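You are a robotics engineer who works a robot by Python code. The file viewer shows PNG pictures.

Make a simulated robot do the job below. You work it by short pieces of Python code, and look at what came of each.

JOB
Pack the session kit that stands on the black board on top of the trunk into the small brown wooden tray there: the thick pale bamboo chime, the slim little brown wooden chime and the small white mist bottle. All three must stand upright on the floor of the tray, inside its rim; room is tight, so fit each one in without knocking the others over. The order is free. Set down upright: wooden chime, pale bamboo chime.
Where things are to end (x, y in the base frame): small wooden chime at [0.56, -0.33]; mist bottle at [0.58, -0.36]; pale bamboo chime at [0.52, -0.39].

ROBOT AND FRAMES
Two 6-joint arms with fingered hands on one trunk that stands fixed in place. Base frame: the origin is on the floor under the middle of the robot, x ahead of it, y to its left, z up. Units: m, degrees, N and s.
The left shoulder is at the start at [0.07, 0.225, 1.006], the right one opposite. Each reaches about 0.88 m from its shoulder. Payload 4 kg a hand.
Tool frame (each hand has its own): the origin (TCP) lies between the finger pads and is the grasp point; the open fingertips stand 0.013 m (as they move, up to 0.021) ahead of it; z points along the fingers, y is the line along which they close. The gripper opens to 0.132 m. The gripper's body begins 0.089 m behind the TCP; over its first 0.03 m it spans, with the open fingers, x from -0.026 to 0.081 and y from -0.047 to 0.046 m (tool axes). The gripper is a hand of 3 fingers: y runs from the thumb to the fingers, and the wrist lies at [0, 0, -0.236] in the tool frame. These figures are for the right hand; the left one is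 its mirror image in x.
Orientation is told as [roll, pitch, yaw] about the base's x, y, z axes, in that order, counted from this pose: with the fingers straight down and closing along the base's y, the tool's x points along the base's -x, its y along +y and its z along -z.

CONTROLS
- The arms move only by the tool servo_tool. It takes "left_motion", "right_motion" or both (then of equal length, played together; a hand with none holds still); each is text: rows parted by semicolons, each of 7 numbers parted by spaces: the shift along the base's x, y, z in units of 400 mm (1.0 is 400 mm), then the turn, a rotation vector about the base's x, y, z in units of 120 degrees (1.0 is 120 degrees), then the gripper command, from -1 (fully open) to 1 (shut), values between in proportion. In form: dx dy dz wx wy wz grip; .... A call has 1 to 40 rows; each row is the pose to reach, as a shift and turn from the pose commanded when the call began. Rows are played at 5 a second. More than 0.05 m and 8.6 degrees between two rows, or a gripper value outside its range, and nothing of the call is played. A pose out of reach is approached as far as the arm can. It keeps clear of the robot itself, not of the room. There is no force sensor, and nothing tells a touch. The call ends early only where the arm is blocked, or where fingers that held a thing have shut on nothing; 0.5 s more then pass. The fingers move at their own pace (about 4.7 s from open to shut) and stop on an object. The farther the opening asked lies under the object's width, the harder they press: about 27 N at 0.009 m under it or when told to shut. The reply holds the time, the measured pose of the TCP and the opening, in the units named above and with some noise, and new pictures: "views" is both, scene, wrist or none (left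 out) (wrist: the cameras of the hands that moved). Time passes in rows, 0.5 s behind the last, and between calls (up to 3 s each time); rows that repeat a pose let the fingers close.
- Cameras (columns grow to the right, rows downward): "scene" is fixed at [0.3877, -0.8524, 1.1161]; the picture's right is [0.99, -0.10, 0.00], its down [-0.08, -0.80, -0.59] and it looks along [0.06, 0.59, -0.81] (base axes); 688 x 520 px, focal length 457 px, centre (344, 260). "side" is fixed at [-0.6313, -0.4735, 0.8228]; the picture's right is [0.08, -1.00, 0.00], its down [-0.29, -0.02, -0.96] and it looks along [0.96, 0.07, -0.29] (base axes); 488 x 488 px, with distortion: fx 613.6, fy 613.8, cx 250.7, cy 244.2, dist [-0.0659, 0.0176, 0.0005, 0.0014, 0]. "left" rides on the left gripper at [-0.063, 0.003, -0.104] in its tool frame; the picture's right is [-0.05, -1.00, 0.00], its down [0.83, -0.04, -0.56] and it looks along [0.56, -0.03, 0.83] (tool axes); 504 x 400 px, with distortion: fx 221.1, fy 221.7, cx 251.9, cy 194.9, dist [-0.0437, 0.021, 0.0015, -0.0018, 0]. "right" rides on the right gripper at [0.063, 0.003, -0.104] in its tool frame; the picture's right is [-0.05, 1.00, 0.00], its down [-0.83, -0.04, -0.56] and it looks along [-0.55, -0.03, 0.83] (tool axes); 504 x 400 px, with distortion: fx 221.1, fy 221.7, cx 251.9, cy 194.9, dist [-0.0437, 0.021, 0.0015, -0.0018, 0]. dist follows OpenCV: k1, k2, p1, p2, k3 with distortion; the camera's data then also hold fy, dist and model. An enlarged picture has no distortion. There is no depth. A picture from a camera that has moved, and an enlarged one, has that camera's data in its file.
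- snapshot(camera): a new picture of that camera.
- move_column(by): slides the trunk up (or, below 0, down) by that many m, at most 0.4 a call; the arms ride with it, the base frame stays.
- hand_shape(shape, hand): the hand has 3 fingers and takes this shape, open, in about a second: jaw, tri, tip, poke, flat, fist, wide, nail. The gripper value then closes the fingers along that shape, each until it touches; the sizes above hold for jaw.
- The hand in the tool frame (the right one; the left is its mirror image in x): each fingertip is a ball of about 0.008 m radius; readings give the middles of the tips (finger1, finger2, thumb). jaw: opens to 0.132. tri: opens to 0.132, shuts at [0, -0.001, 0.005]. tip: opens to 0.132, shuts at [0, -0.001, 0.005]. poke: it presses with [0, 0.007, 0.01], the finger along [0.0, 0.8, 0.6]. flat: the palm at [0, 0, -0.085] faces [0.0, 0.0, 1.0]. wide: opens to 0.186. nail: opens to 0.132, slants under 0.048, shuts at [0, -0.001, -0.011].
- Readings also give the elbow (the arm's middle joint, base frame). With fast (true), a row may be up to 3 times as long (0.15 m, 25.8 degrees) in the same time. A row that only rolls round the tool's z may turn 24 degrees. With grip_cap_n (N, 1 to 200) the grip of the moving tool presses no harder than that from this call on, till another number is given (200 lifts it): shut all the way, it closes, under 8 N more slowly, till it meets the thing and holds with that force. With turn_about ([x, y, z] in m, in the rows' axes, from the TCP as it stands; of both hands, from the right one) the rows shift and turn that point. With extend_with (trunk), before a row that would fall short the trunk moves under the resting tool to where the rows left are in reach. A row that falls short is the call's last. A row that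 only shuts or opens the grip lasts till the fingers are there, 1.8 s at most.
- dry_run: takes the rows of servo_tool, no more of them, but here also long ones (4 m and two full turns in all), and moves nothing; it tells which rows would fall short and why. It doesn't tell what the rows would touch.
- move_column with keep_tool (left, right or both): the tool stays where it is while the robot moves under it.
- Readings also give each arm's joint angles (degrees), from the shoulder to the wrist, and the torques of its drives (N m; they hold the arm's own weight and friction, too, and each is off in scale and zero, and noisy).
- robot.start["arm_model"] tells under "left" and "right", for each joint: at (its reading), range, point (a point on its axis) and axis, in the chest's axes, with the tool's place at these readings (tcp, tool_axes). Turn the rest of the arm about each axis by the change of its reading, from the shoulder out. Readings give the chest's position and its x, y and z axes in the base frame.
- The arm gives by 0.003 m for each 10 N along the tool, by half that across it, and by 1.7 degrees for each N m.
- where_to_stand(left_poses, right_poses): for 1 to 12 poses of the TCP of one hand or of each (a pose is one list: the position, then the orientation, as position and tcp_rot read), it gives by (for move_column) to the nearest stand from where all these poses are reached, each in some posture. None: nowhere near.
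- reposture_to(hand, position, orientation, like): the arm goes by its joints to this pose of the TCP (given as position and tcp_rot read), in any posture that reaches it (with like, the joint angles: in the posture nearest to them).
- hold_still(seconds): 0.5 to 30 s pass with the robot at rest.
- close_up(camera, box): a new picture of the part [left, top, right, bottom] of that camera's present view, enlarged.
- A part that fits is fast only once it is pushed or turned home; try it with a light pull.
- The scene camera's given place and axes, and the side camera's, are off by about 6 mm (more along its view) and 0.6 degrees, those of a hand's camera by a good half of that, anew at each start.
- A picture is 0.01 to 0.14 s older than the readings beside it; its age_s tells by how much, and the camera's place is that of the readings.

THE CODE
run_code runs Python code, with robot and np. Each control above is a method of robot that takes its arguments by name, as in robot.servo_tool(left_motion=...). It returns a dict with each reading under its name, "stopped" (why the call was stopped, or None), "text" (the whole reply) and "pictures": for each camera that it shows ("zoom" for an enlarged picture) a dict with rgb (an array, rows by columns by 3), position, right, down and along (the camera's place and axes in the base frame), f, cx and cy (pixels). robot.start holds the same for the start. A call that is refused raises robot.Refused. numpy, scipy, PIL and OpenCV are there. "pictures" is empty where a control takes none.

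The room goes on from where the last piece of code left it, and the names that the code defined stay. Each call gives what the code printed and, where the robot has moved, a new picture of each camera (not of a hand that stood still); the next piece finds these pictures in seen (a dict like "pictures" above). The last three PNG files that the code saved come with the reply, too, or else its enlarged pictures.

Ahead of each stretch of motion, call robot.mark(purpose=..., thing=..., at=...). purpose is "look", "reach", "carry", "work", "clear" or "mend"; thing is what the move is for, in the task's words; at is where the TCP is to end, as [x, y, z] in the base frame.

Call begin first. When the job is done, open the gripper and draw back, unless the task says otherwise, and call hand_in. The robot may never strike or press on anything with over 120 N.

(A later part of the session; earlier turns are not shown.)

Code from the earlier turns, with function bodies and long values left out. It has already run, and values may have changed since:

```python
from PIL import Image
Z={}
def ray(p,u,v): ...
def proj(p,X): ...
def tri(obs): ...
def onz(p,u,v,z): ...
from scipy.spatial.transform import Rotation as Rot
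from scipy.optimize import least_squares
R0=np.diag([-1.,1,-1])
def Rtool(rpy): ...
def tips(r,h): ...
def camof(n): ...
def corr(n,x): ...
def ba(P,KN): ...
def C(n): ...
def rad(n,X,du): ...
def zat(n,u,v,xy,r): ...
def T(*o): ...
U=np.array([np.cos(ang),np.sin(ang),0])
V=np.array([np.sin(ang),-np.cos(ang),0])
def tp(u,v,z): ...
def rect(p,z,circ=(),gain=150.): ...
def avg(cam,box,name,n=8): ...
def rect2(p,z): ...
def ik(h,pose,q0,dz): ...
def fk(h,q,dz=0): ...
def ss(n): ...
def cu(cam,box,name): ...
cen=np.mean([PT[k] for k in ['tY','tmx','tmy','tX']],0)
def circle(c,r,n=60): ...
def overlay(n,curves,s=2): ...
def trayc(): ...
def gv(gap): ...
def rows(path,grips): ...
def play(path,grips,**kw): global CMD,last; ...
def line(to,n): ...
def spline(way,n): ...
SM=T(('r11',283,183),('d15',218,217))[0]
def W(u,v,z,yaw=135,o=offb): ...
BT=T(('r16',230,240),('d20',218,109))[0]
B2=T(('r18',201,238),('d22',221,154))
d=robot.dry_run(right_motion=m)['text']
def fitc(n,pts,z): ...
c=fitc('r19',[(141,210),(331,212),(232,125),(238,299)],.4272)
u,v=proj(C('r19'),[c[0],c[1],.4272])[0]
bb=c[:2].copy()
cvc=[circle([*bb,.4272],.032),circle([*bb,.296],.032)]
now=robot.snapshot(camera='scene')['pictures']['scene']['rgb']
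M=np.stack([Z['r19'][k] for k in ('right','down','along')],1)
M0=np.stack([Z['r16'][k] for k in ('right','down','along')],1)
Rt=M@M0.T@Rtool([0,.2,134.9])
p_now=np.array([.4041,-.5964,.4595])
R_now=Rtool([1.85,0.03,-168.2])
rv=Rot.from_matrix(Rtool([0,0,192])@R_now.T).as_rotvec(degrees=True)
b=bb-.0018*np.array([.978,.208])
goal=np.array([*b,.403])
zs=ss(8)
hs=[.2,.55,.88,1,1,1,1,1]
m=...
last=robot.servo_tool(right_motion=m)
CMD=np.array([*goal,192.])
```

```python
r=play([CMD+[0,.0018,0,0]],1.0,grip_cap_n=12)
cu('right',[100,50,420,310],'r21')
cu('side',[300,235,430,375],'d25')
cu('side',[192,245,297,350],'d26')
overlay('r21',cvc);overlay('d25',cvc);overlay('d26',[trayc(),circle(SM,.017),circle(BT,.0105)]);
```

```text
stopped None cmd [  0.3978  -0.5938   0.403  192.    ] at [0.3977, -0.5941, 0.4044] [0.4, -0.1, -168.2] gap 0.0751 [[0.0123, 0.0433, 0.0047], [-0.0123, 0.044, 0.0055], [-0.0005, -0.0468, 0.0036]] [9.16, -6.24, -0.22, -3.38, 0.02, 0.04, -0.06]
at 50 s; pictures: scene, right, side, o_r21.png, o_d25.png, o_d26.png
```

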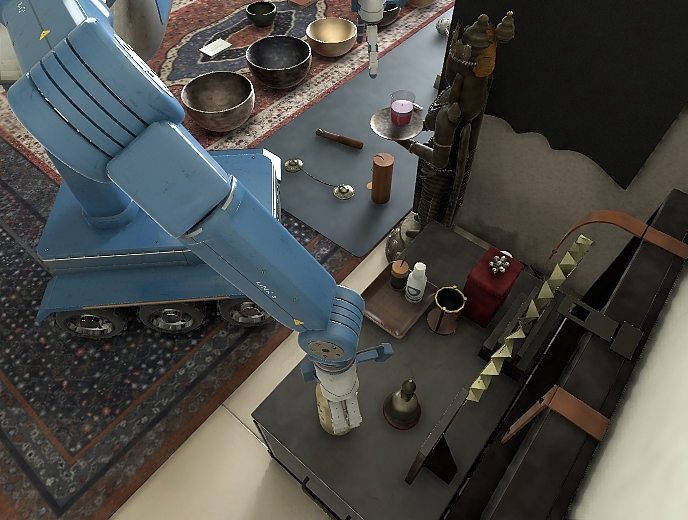

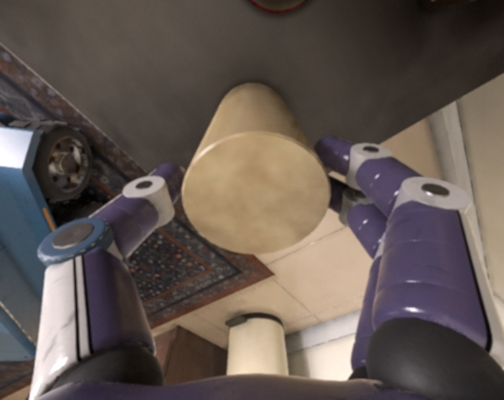

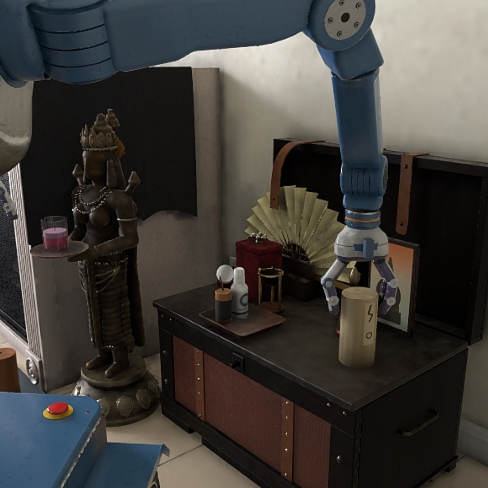

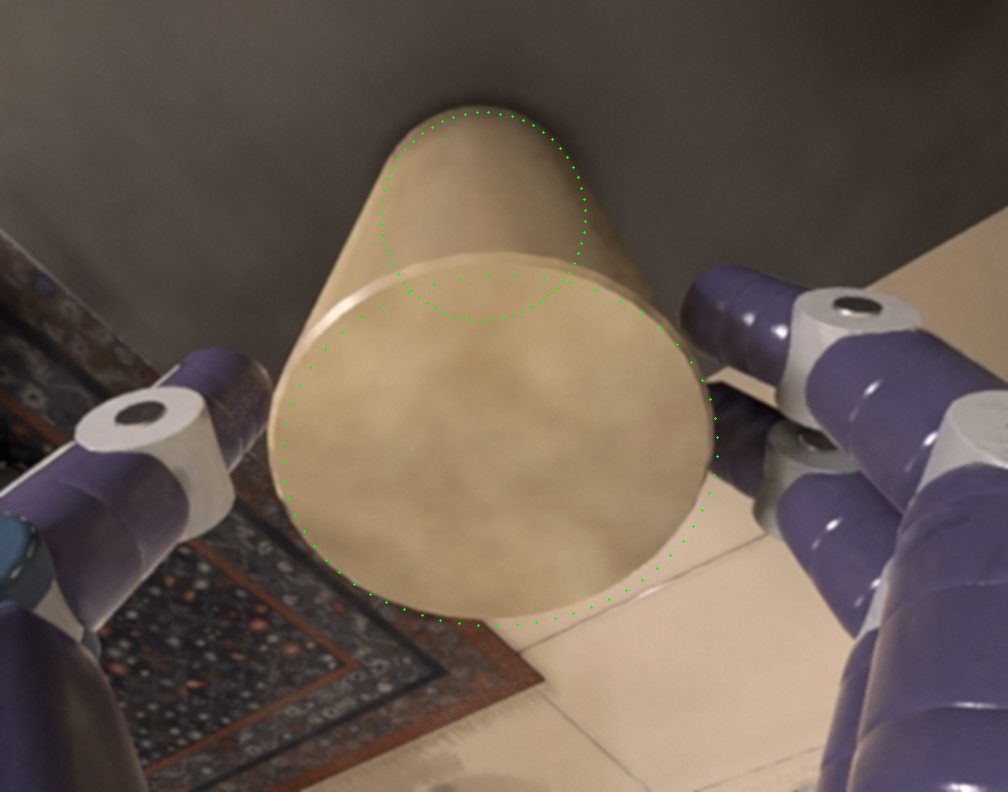

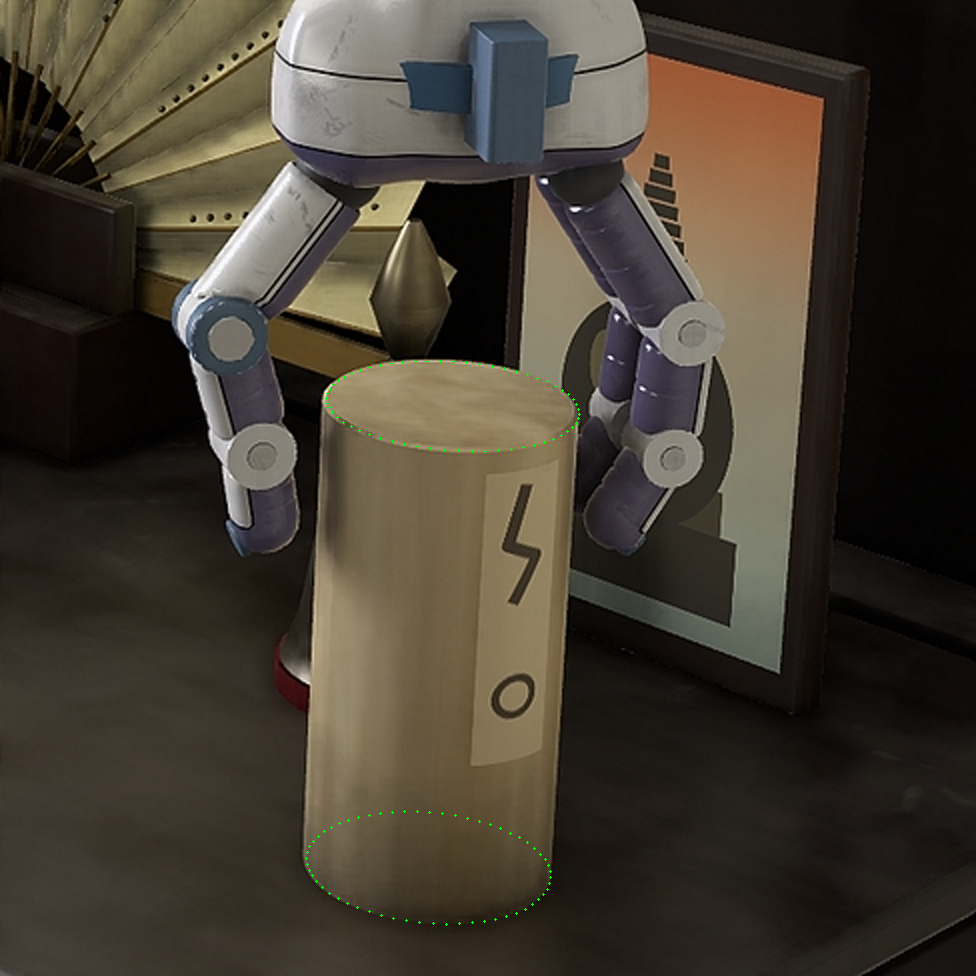

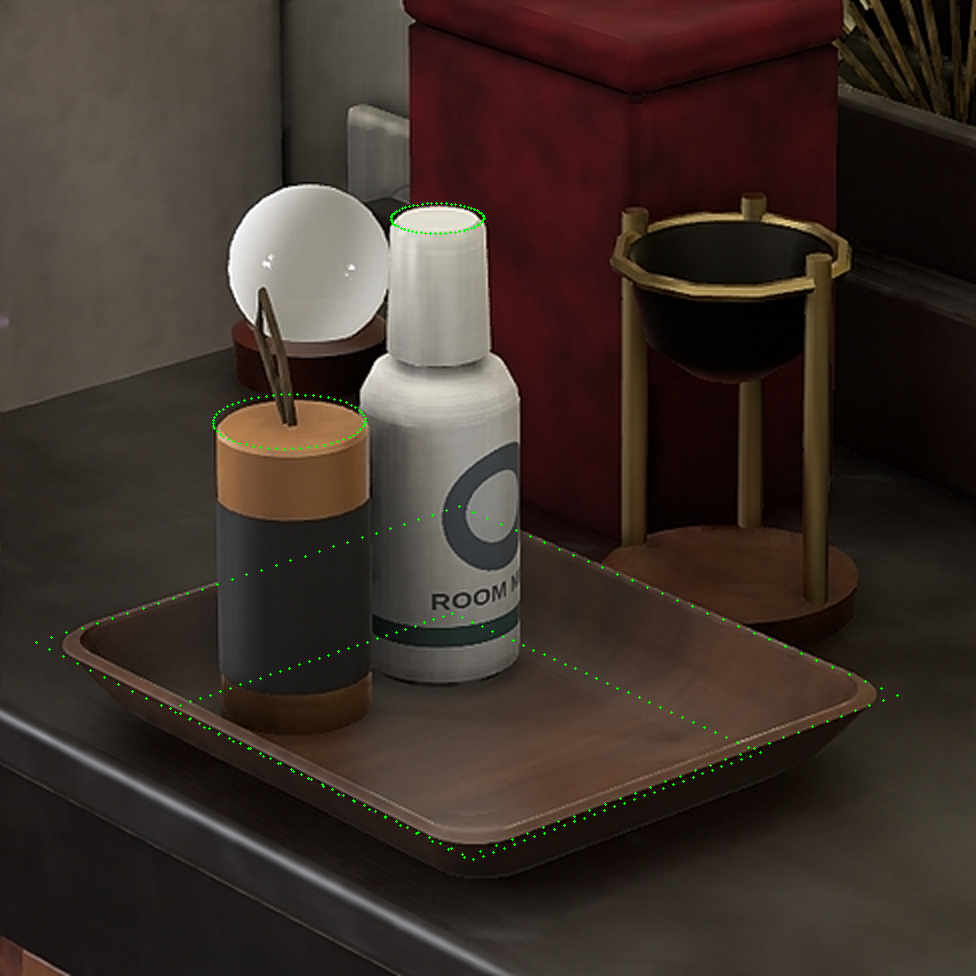

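```python
r=play([CMD.copy()],1.0)
cu('right',[100,50,420,310],'r21')
cu('side',[300,235,430,375],'d25')
overlay('r21',cvc);overlay('d25',cvc);
```

```text
stopped None cmd [  0.3978  -0.5938   0.403  192.    ] at [0.3978, -0.5942, 0.4043] [0.4, -0.1, -168.2] gap 0.0554 [[0.0124, 0.0347, 0.0051], [-0.0125, 0.0345, 0.0054], [0.0006, -0.0381, 0.0038]] [9.7, -5.93, -0.22, -2.81, 0.08, -0.08, -0.04]
at 52 s; pictures: scene, right, side, d25.png, o_r21.png, o_d25.png
```

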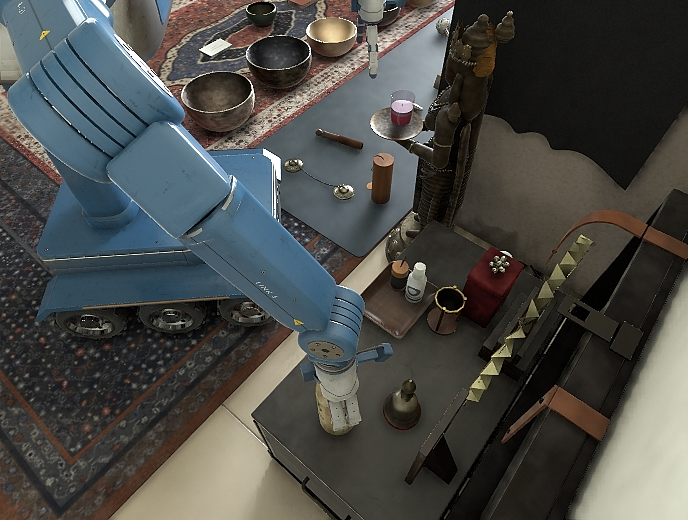

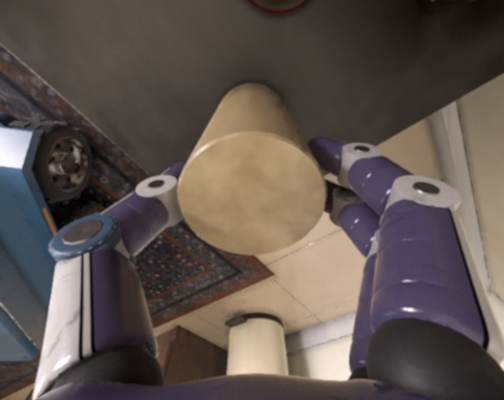

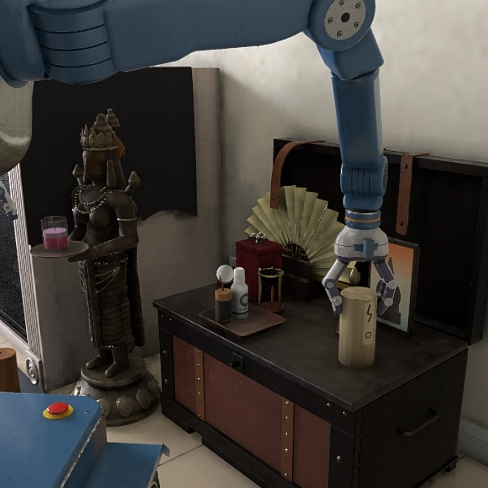

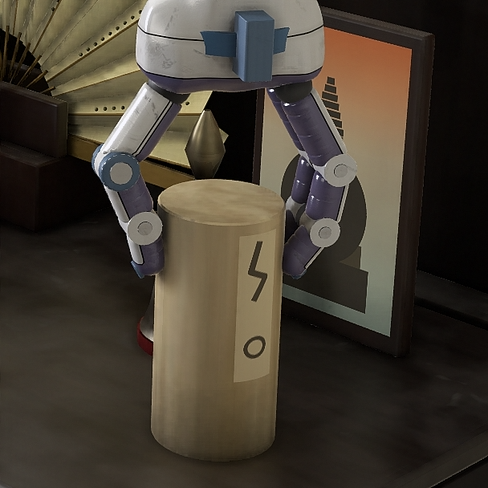

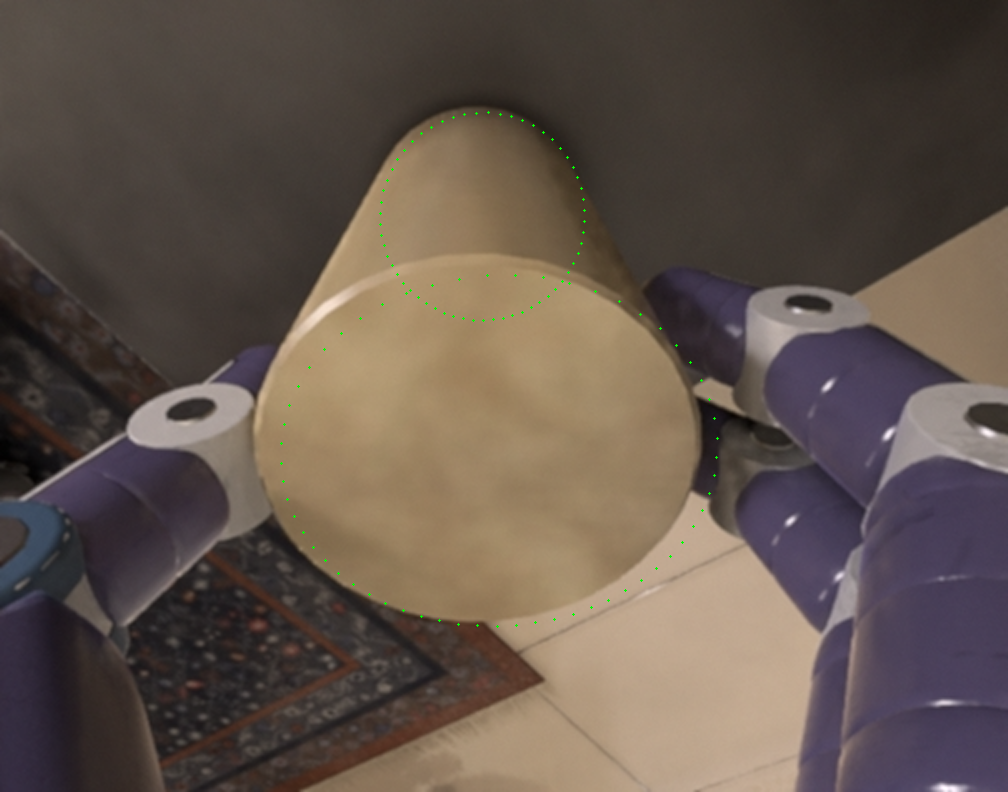

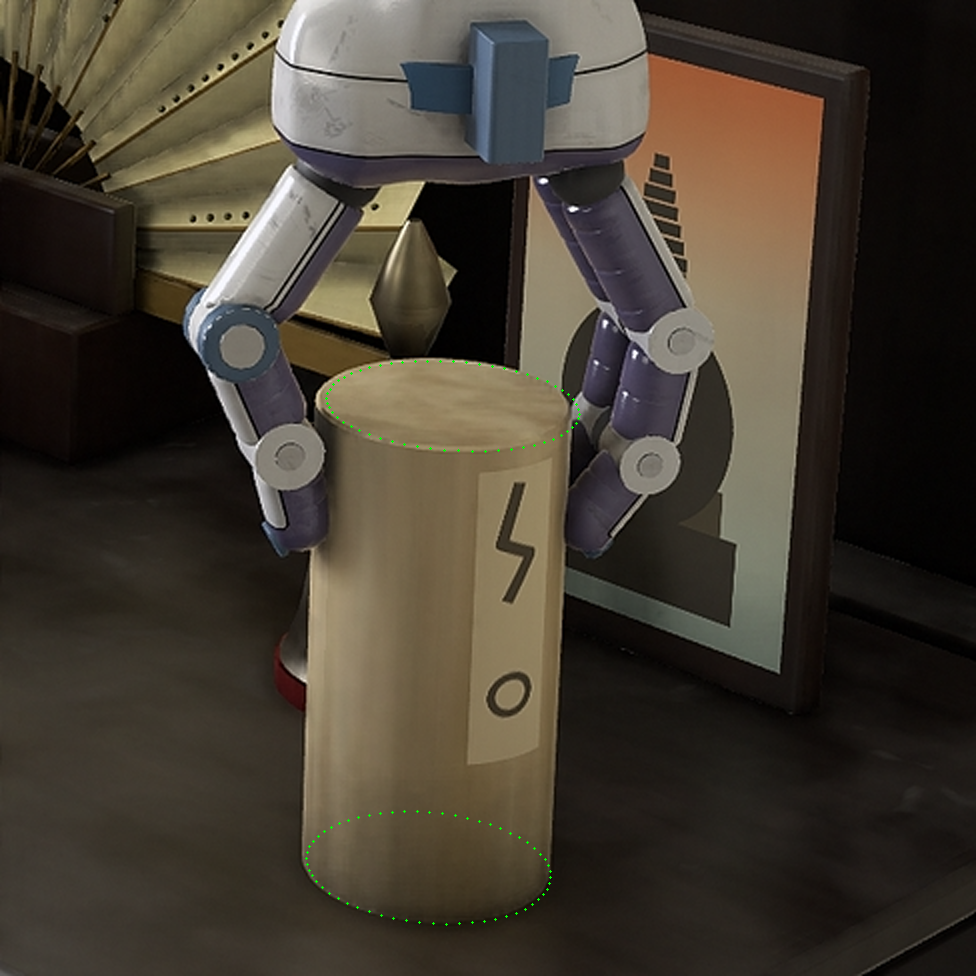

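```python
c=fitc('r21',[(127,215),(350,220),(238,127),(236,311)],.4272);print(c)
pt=np.array(last['right_position'])
o0=np.r_[c[:2]-pt[:2]-[0,.001],0];o1=Rot.from_euler('z',28,degrees=True).apply(o0);print(o0,o1)
end=W(-.0225,-.002,.406,220,o1)
robot.mark(purpose="carry",thing="pale bamboo chime",at=[float(x) for x in end[:3]])
d0=pt+o0-cen;u0,v0=d0@U,d0@V;print(u0,v0)
path=spline([W(u0+.003,v0-.001,.432,193,o0),W(-.16,.022,.454,207,o1),W(-.05,-.001,.448,219,o1),W(-.027,-.002,.432,220,o1),W(-.0245,-.002,.415,220,o1)],22)
for p in path[-9:]:
    d=p[:3]+o1-cen;print(round(d@U,3),round(d@V,3),round(p[2]-.107,3),'gap',round(np.linalg.norm((p[:3]+o1-BT)[:2])-.051,4))
d=robot.dry_run(right_motion=rows(path,1.))['text'];print(d)
if 'every row' in d:
    r=play(path,1.0)
    cu('right',[100,20,420,310],'r22')
    cu('side',[192,235,307,350],'d27')
    cu('scene',[335,235,455,355],'s27')
    cvd=[trayc(),circle(tp(-.0245,-.002,.308),.0323),circle(tp(-.0245,-.002,.439),.0323)]
    overlay('r22',cvd);overlay('d27',cvd);overlay('s27',cvd)
```

```text
[ 0.40087837 -0.59178231  0.0325549 ]
[0.00307837 0.00141769 0.        ] [0.00205248 0.00269696 0.        ]
-0.2569411666668126 0.057223724466732184
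-0.075 0.003 0.344 gap 0.0586
-0.058 -0.0 0.342 gap 0.0419
-0.044 -0.001 0.339 gap 0.0291
-0.033 -0.002 0.333 gap 0.0184
-0.027 -0.002 0.325 gap 0.013
-0.026 -0.002 0.319 gap 0.0115
-0.025 -0.002 0.313 gap 0.0107
-0.025 -0.002 0.309 gap 0.0105
-0.025 -0.002 0.308 gap 0.0105
every row is in reach
right fingertips at the last pose, as now bent (base frame): [[0.553, -0.407, 0.411], [0.534, -0.423, 0.411], [0.497, -0.359, 0.411]]
stopped None cmd [  0.5202  -0.3886   0.415  220.    ] at [0.5213, -0.3877, 0.4158] [0.5, 0.4, -140.2] gap 0.0554 [[0.0124, 0.0347, 0.0051], [-0.0124, 0.0335, 0.005], [0.0006, -0.0381, 0.0038]] [16.3, -2.24, -0.23, -3.54, -0.03, -0.04, -0.04]
at 56 s; pictures: scene, right, side, o_r22.png, o_d27.png, o_s27.png
```

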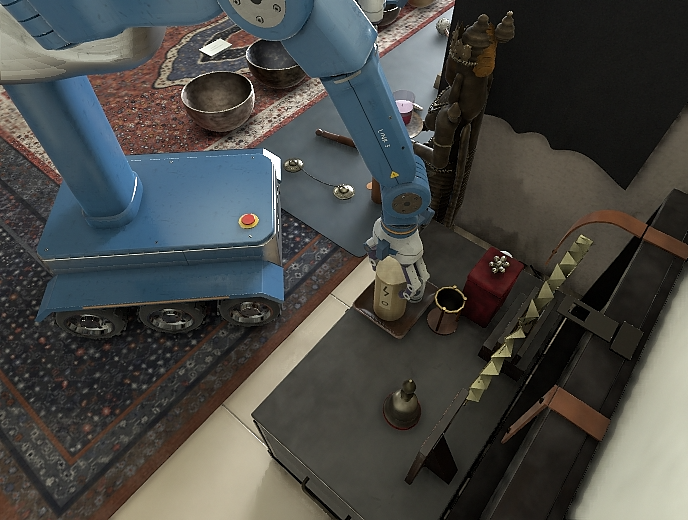

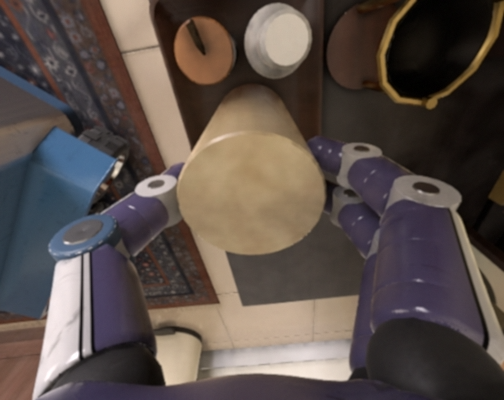

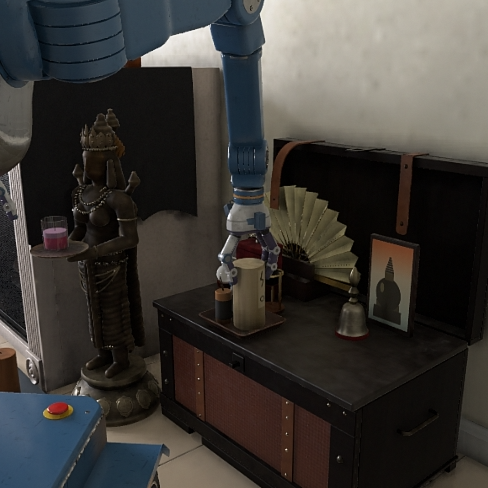

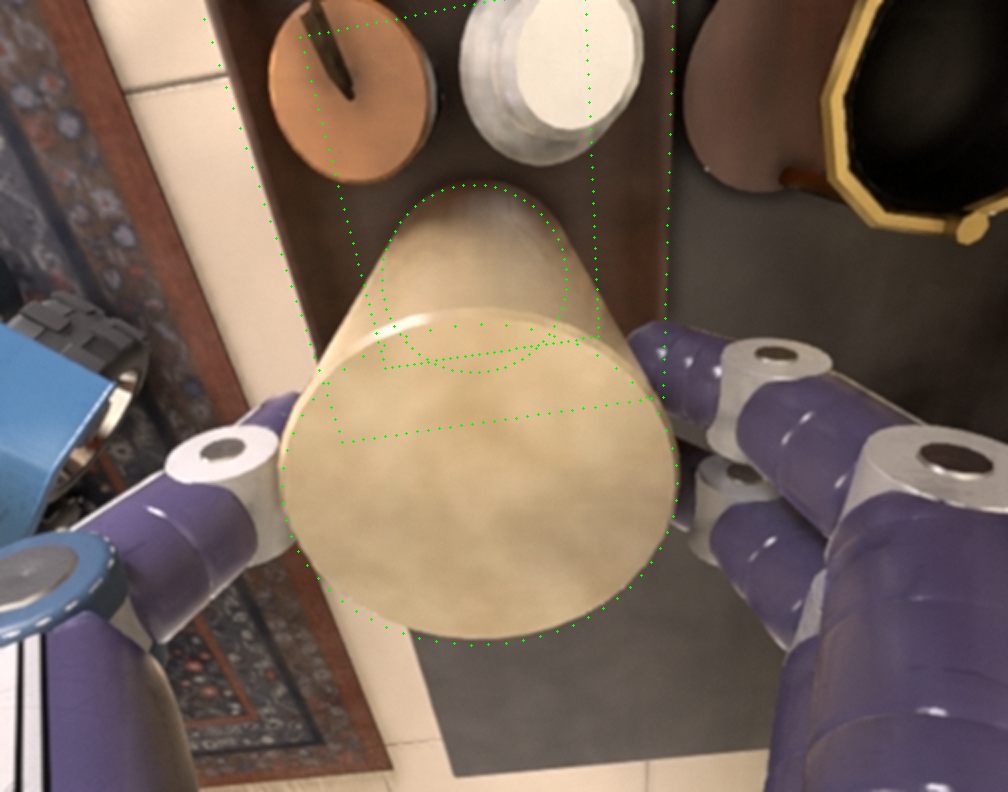

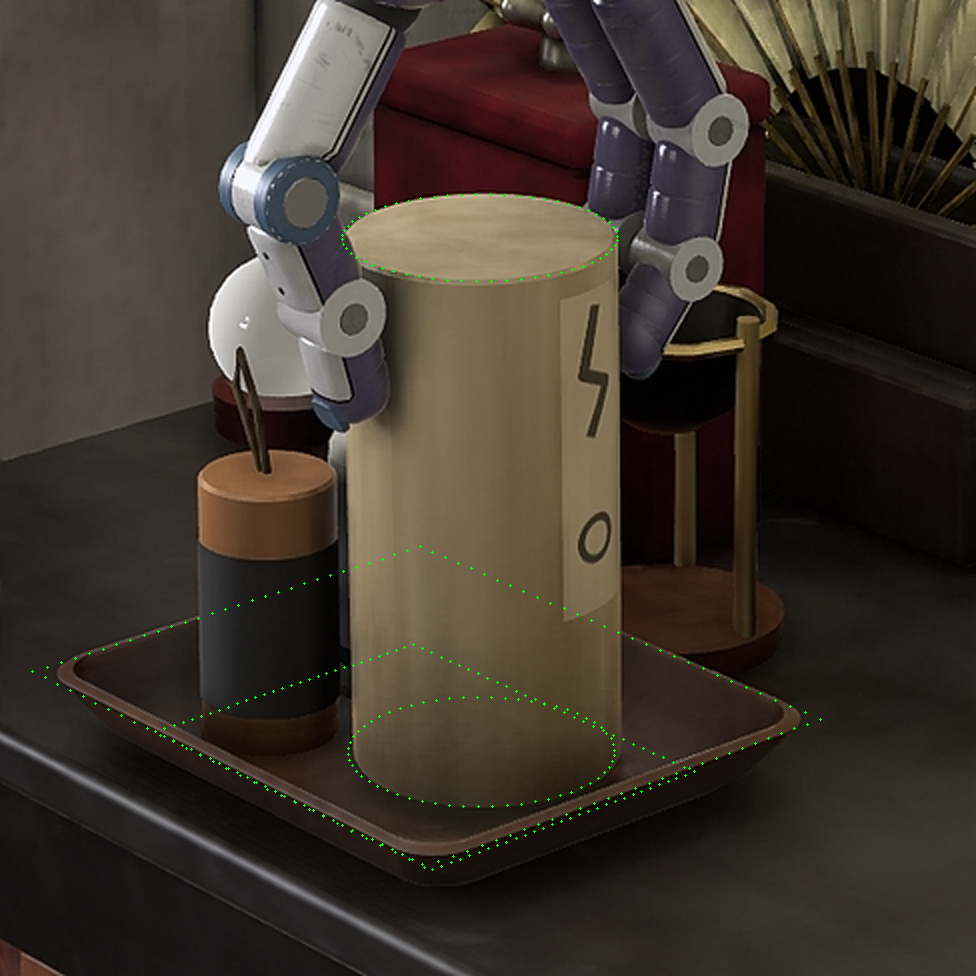

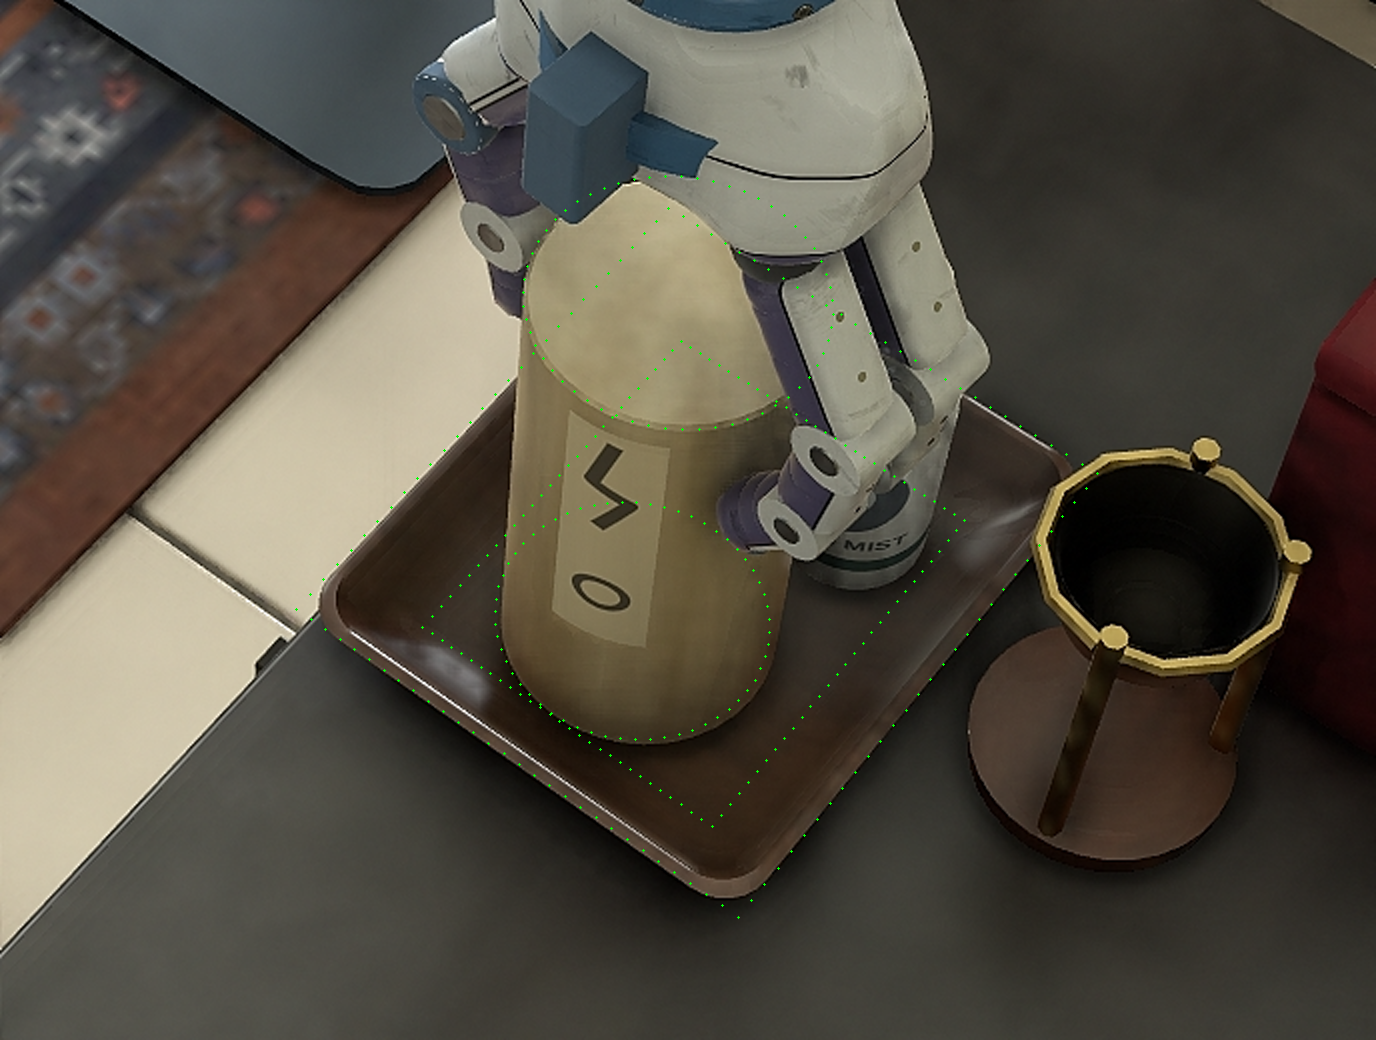

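```python
xy=CMD[:2]+.0025*U[:2]-.002*V[:2]
a=CMD.copy()
path=[np.array([*(a[:2]+(xy-a[:2])*h),a[2]+(.4055-a[2])*z,220]) for h,z in zip([.4,.85,1,1,1],ss(5))]
r=play(path,1.0)
cu('right',[100,0,420,290],'r23')
cu('side',[192,235,307,350],'d28')
cu('scene',[335,235,455,355],'s28')
print(Z['r21']['position'],Z['r22']['position'],Z['r23']['position'])
```

```text
stopped None cmd [  0.5206  -0.3854   0.4055 220.    ] at [0.5225, -0.3846, 0.4081] [0.5, 0.4, -140.2] gap 0.0554 [[0.0124, 0.0347, 0.0051], [-0.0124, 0.0335, 0.005], [0.0006, -0.0381, 0.0038]] [14.59, -1.85, -0.17, -2.91, 0.06, -0.05, -0.06]
[ 0.4613 -0.5816  0.5068] [ 0.5714 -0.3476  0.5191] [ 0.5707 -0.3454  0.5101]
at 58 s; pictures: scene, right, side, r23.png, d28.png, s28.png
```

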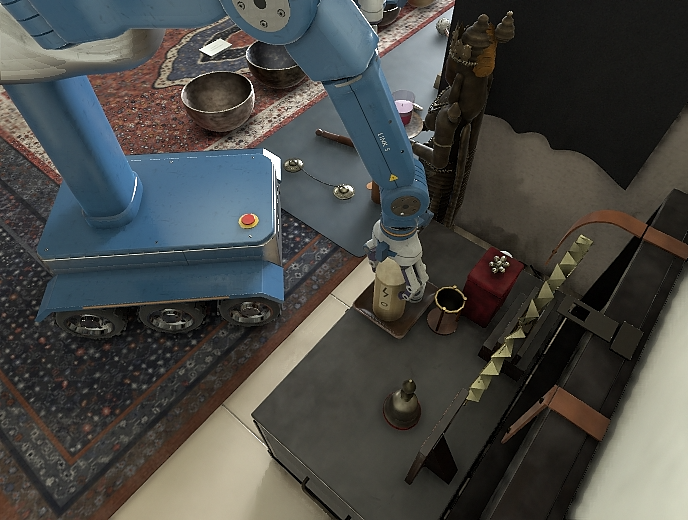

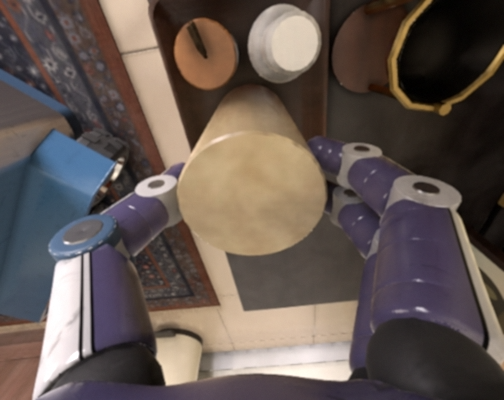

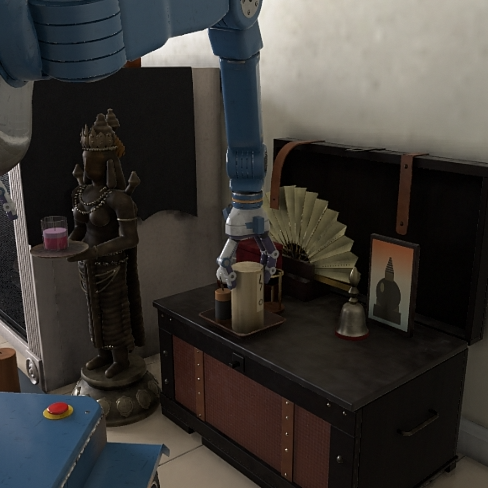

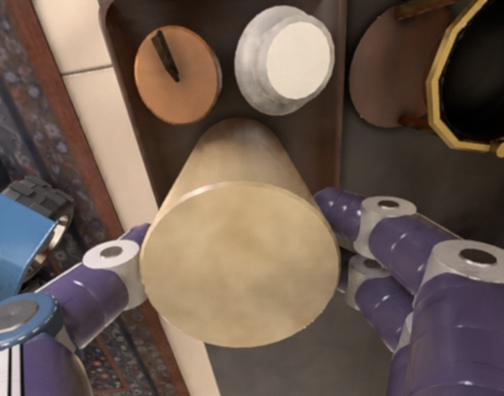

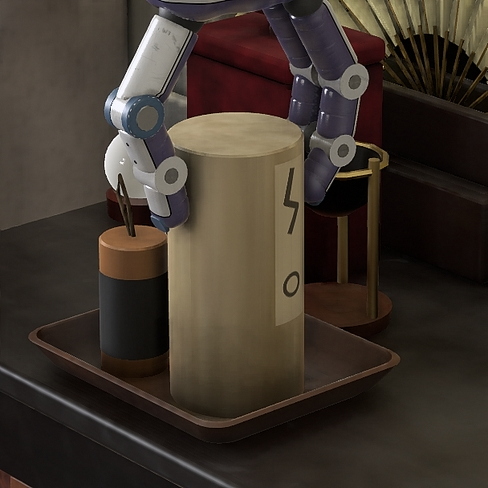

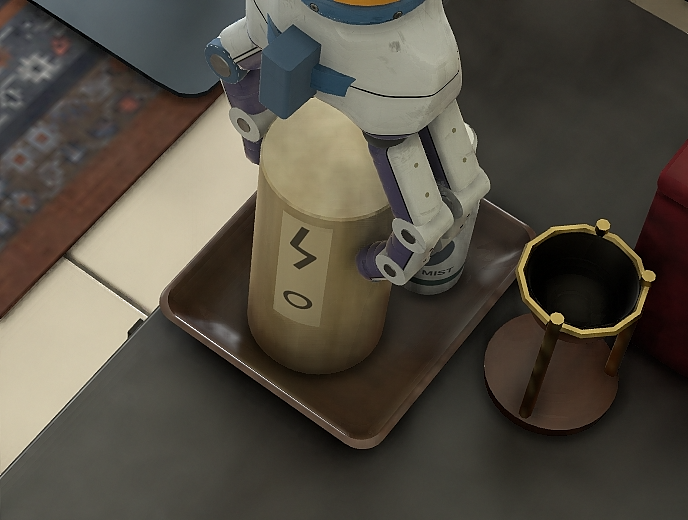

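```python
endp=[.47,-.385,.545]
robot.mark(purpose="clear",thing="pale bamboo chime",at=endp)
up=spline([[CMD[0],CMD[1],.44,220],[CMD[0]-.001,CMD[1],.47,220],[*endp,220]],12)
path=[CMD.copy()]+up
grips=[gv(.088)]*5+[-1.]*(len(path)-5)
d=robot.dry_run(right_motion=rows(path,grips))['text'];print(d)
if 'every row' in d:
    r=play(path,grips)
    cu('right',[170,0,340,130],'r24')
    cu('side',[192,235,307,350],'d29')
    cu('scene',[335,235,455,355],'s29')
```

```text
every row is in reach
right fingertips at the last pose, as now bent (base frame): [[0.503, -0.404, 0.541], [0.484, -0.418, 0.541], [0.447, -0.355, 0.541]]
stopped None cmd [  0.47   -0.385   0.545 220.   ] at [0.4711, -0.3837, 0.5453] [0.7, 0.2, -140.0] gap 0.1319 [[0.0121, 0.0738, 0.0048], [-0.0116, 0.0741, 0.0059], [0.0001, -0.0754, 0.0041]] [12.59, -5.76, -0.2, -3.05, 0.0, -0.05, -0.06]
at 62 s; pictures: scene, right, side, r24.png, d29.png, s29.png
```

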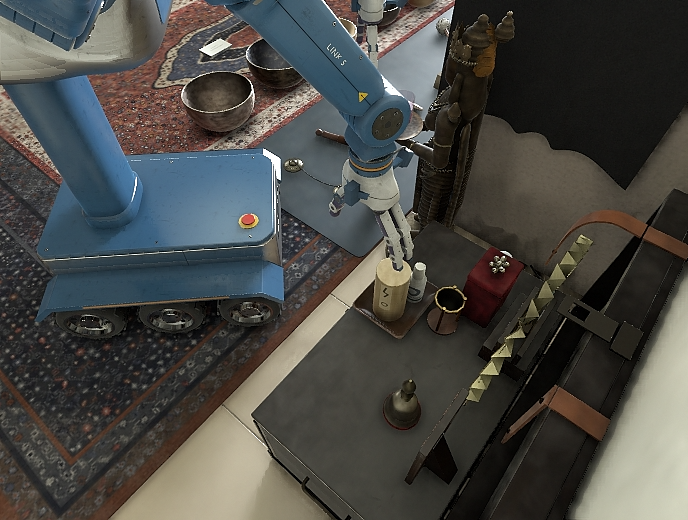

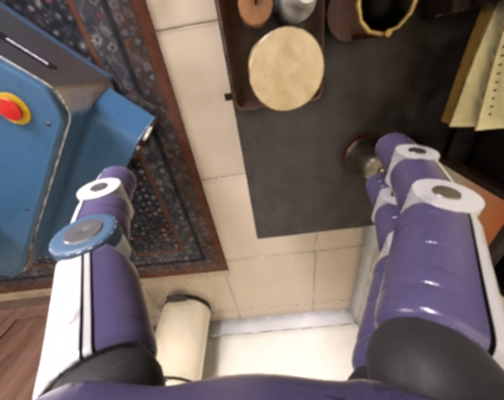

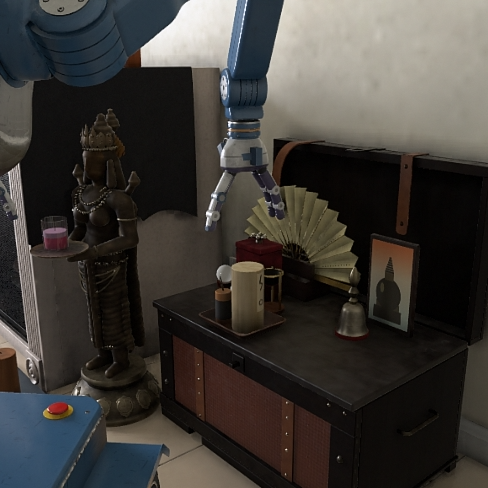

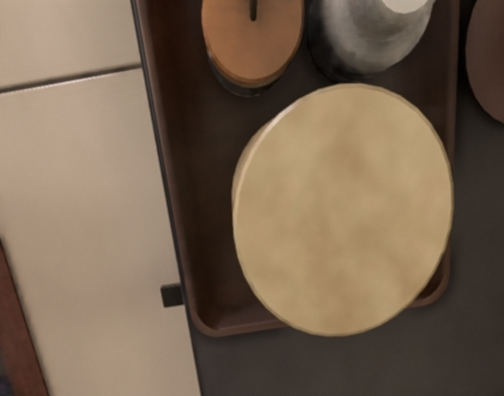

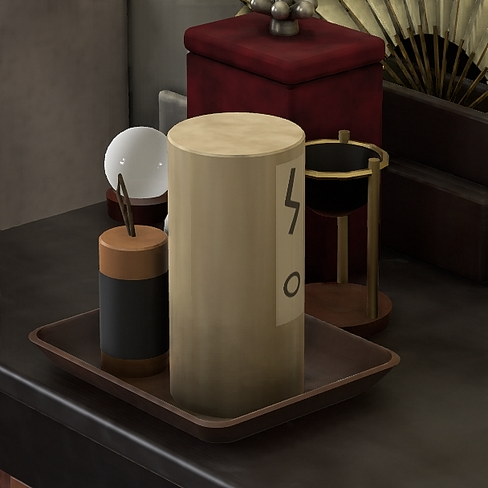

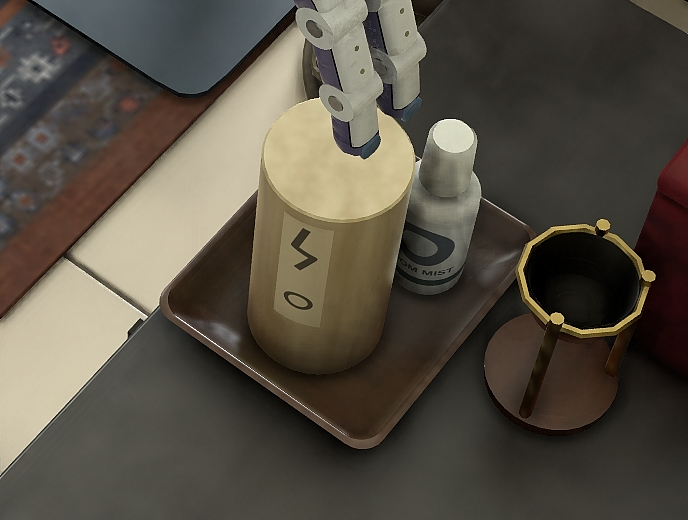

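```python
F=T(('s29',338,158),('d29',236,133))[0];print('bamboo',F,fitc('r24',[(233,215),(453,200),(355,84),(340,336)],.4305))
Fb=onz(C('s29'),452,135,.4065);print('bottle',Fb)
Fs=T(('d29',132,235),('r24',253,19))[0];print('small',Fs)
for f,t in [(F,[.52,-.39]),(Fb,[.58,-.36]),(Fs,[.56,-.33])]: print(round(np.linalg.norm(f[:2]-t),4))
cvf=[trayc(),circle(F,.0323),circle([*F[:2],.2995],.0323),circle([*Fb[:2],.2995],.0185),circle([*Fs[:2],.2995],.017)]
overlay('s29',cvf);overlay('d29',cvf);
```

```text
bamboo [ 0.5228 -0.3843  0.4313] [ 0.52198864 -0.38337007  0.03249899]
bottle [ 0.5794 -0.3607  0.4065]
small [ 0.5495 -0.331   0.3687]
0.0064
0.0009
0.0105
at 62 s; pictures: o_s29.png, o_d29.png
```

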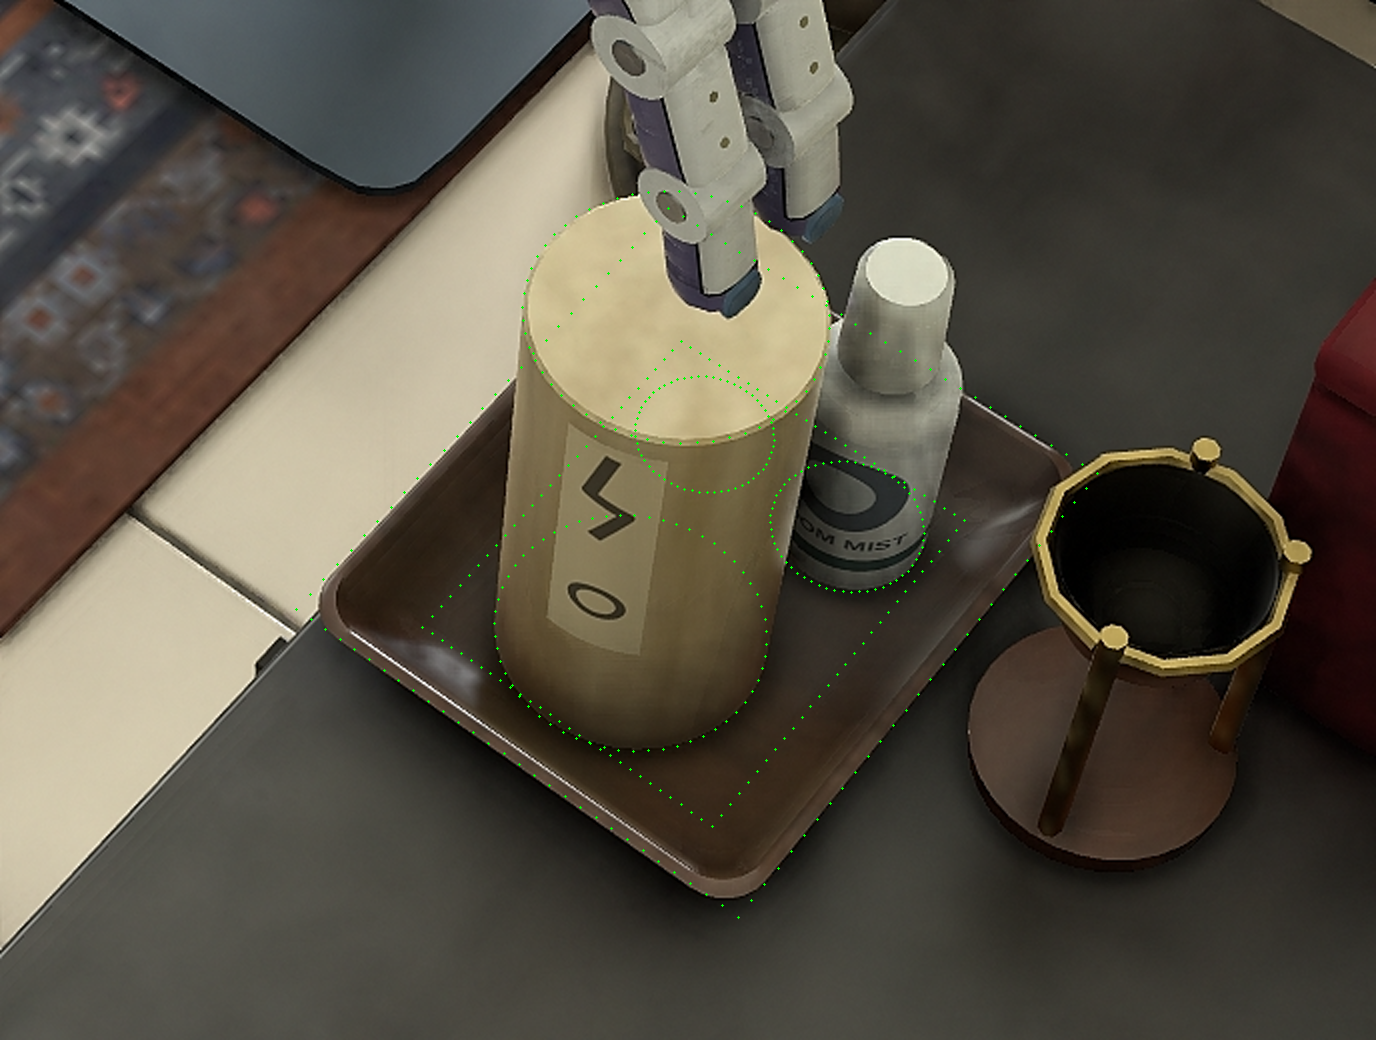

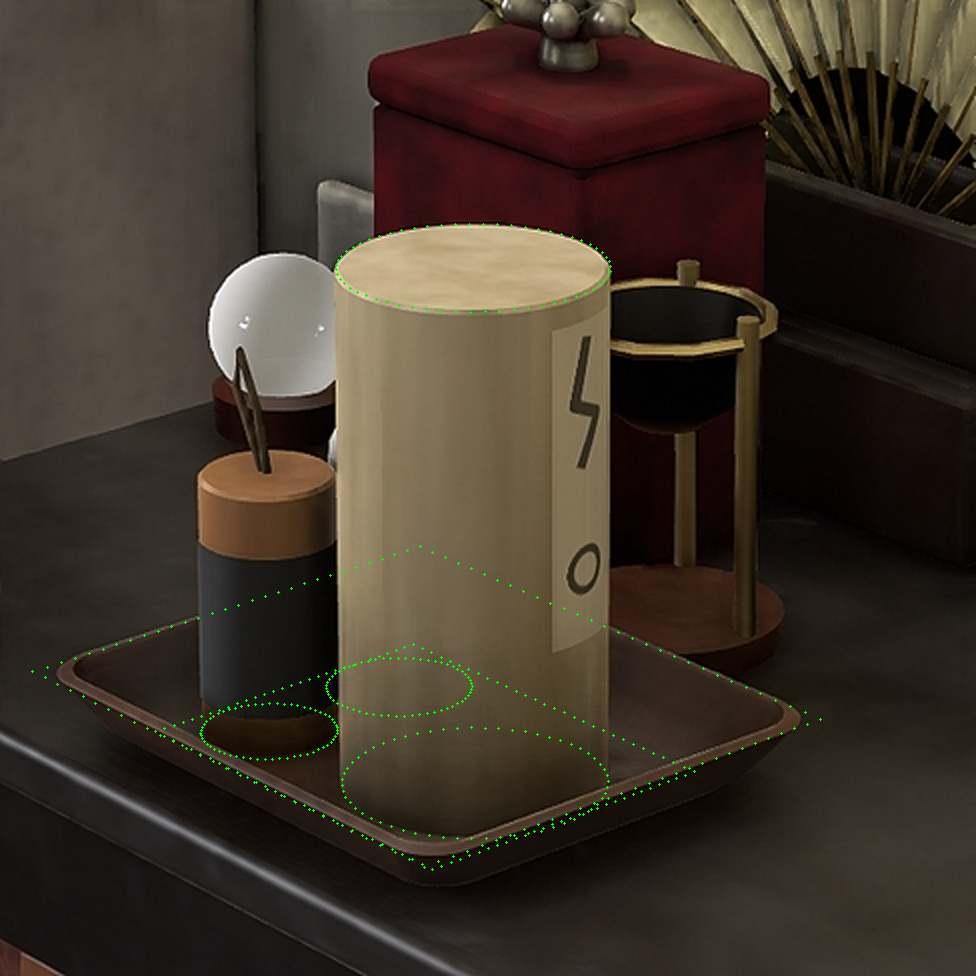

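Request:
hand_in()

```text
Handed in.
```

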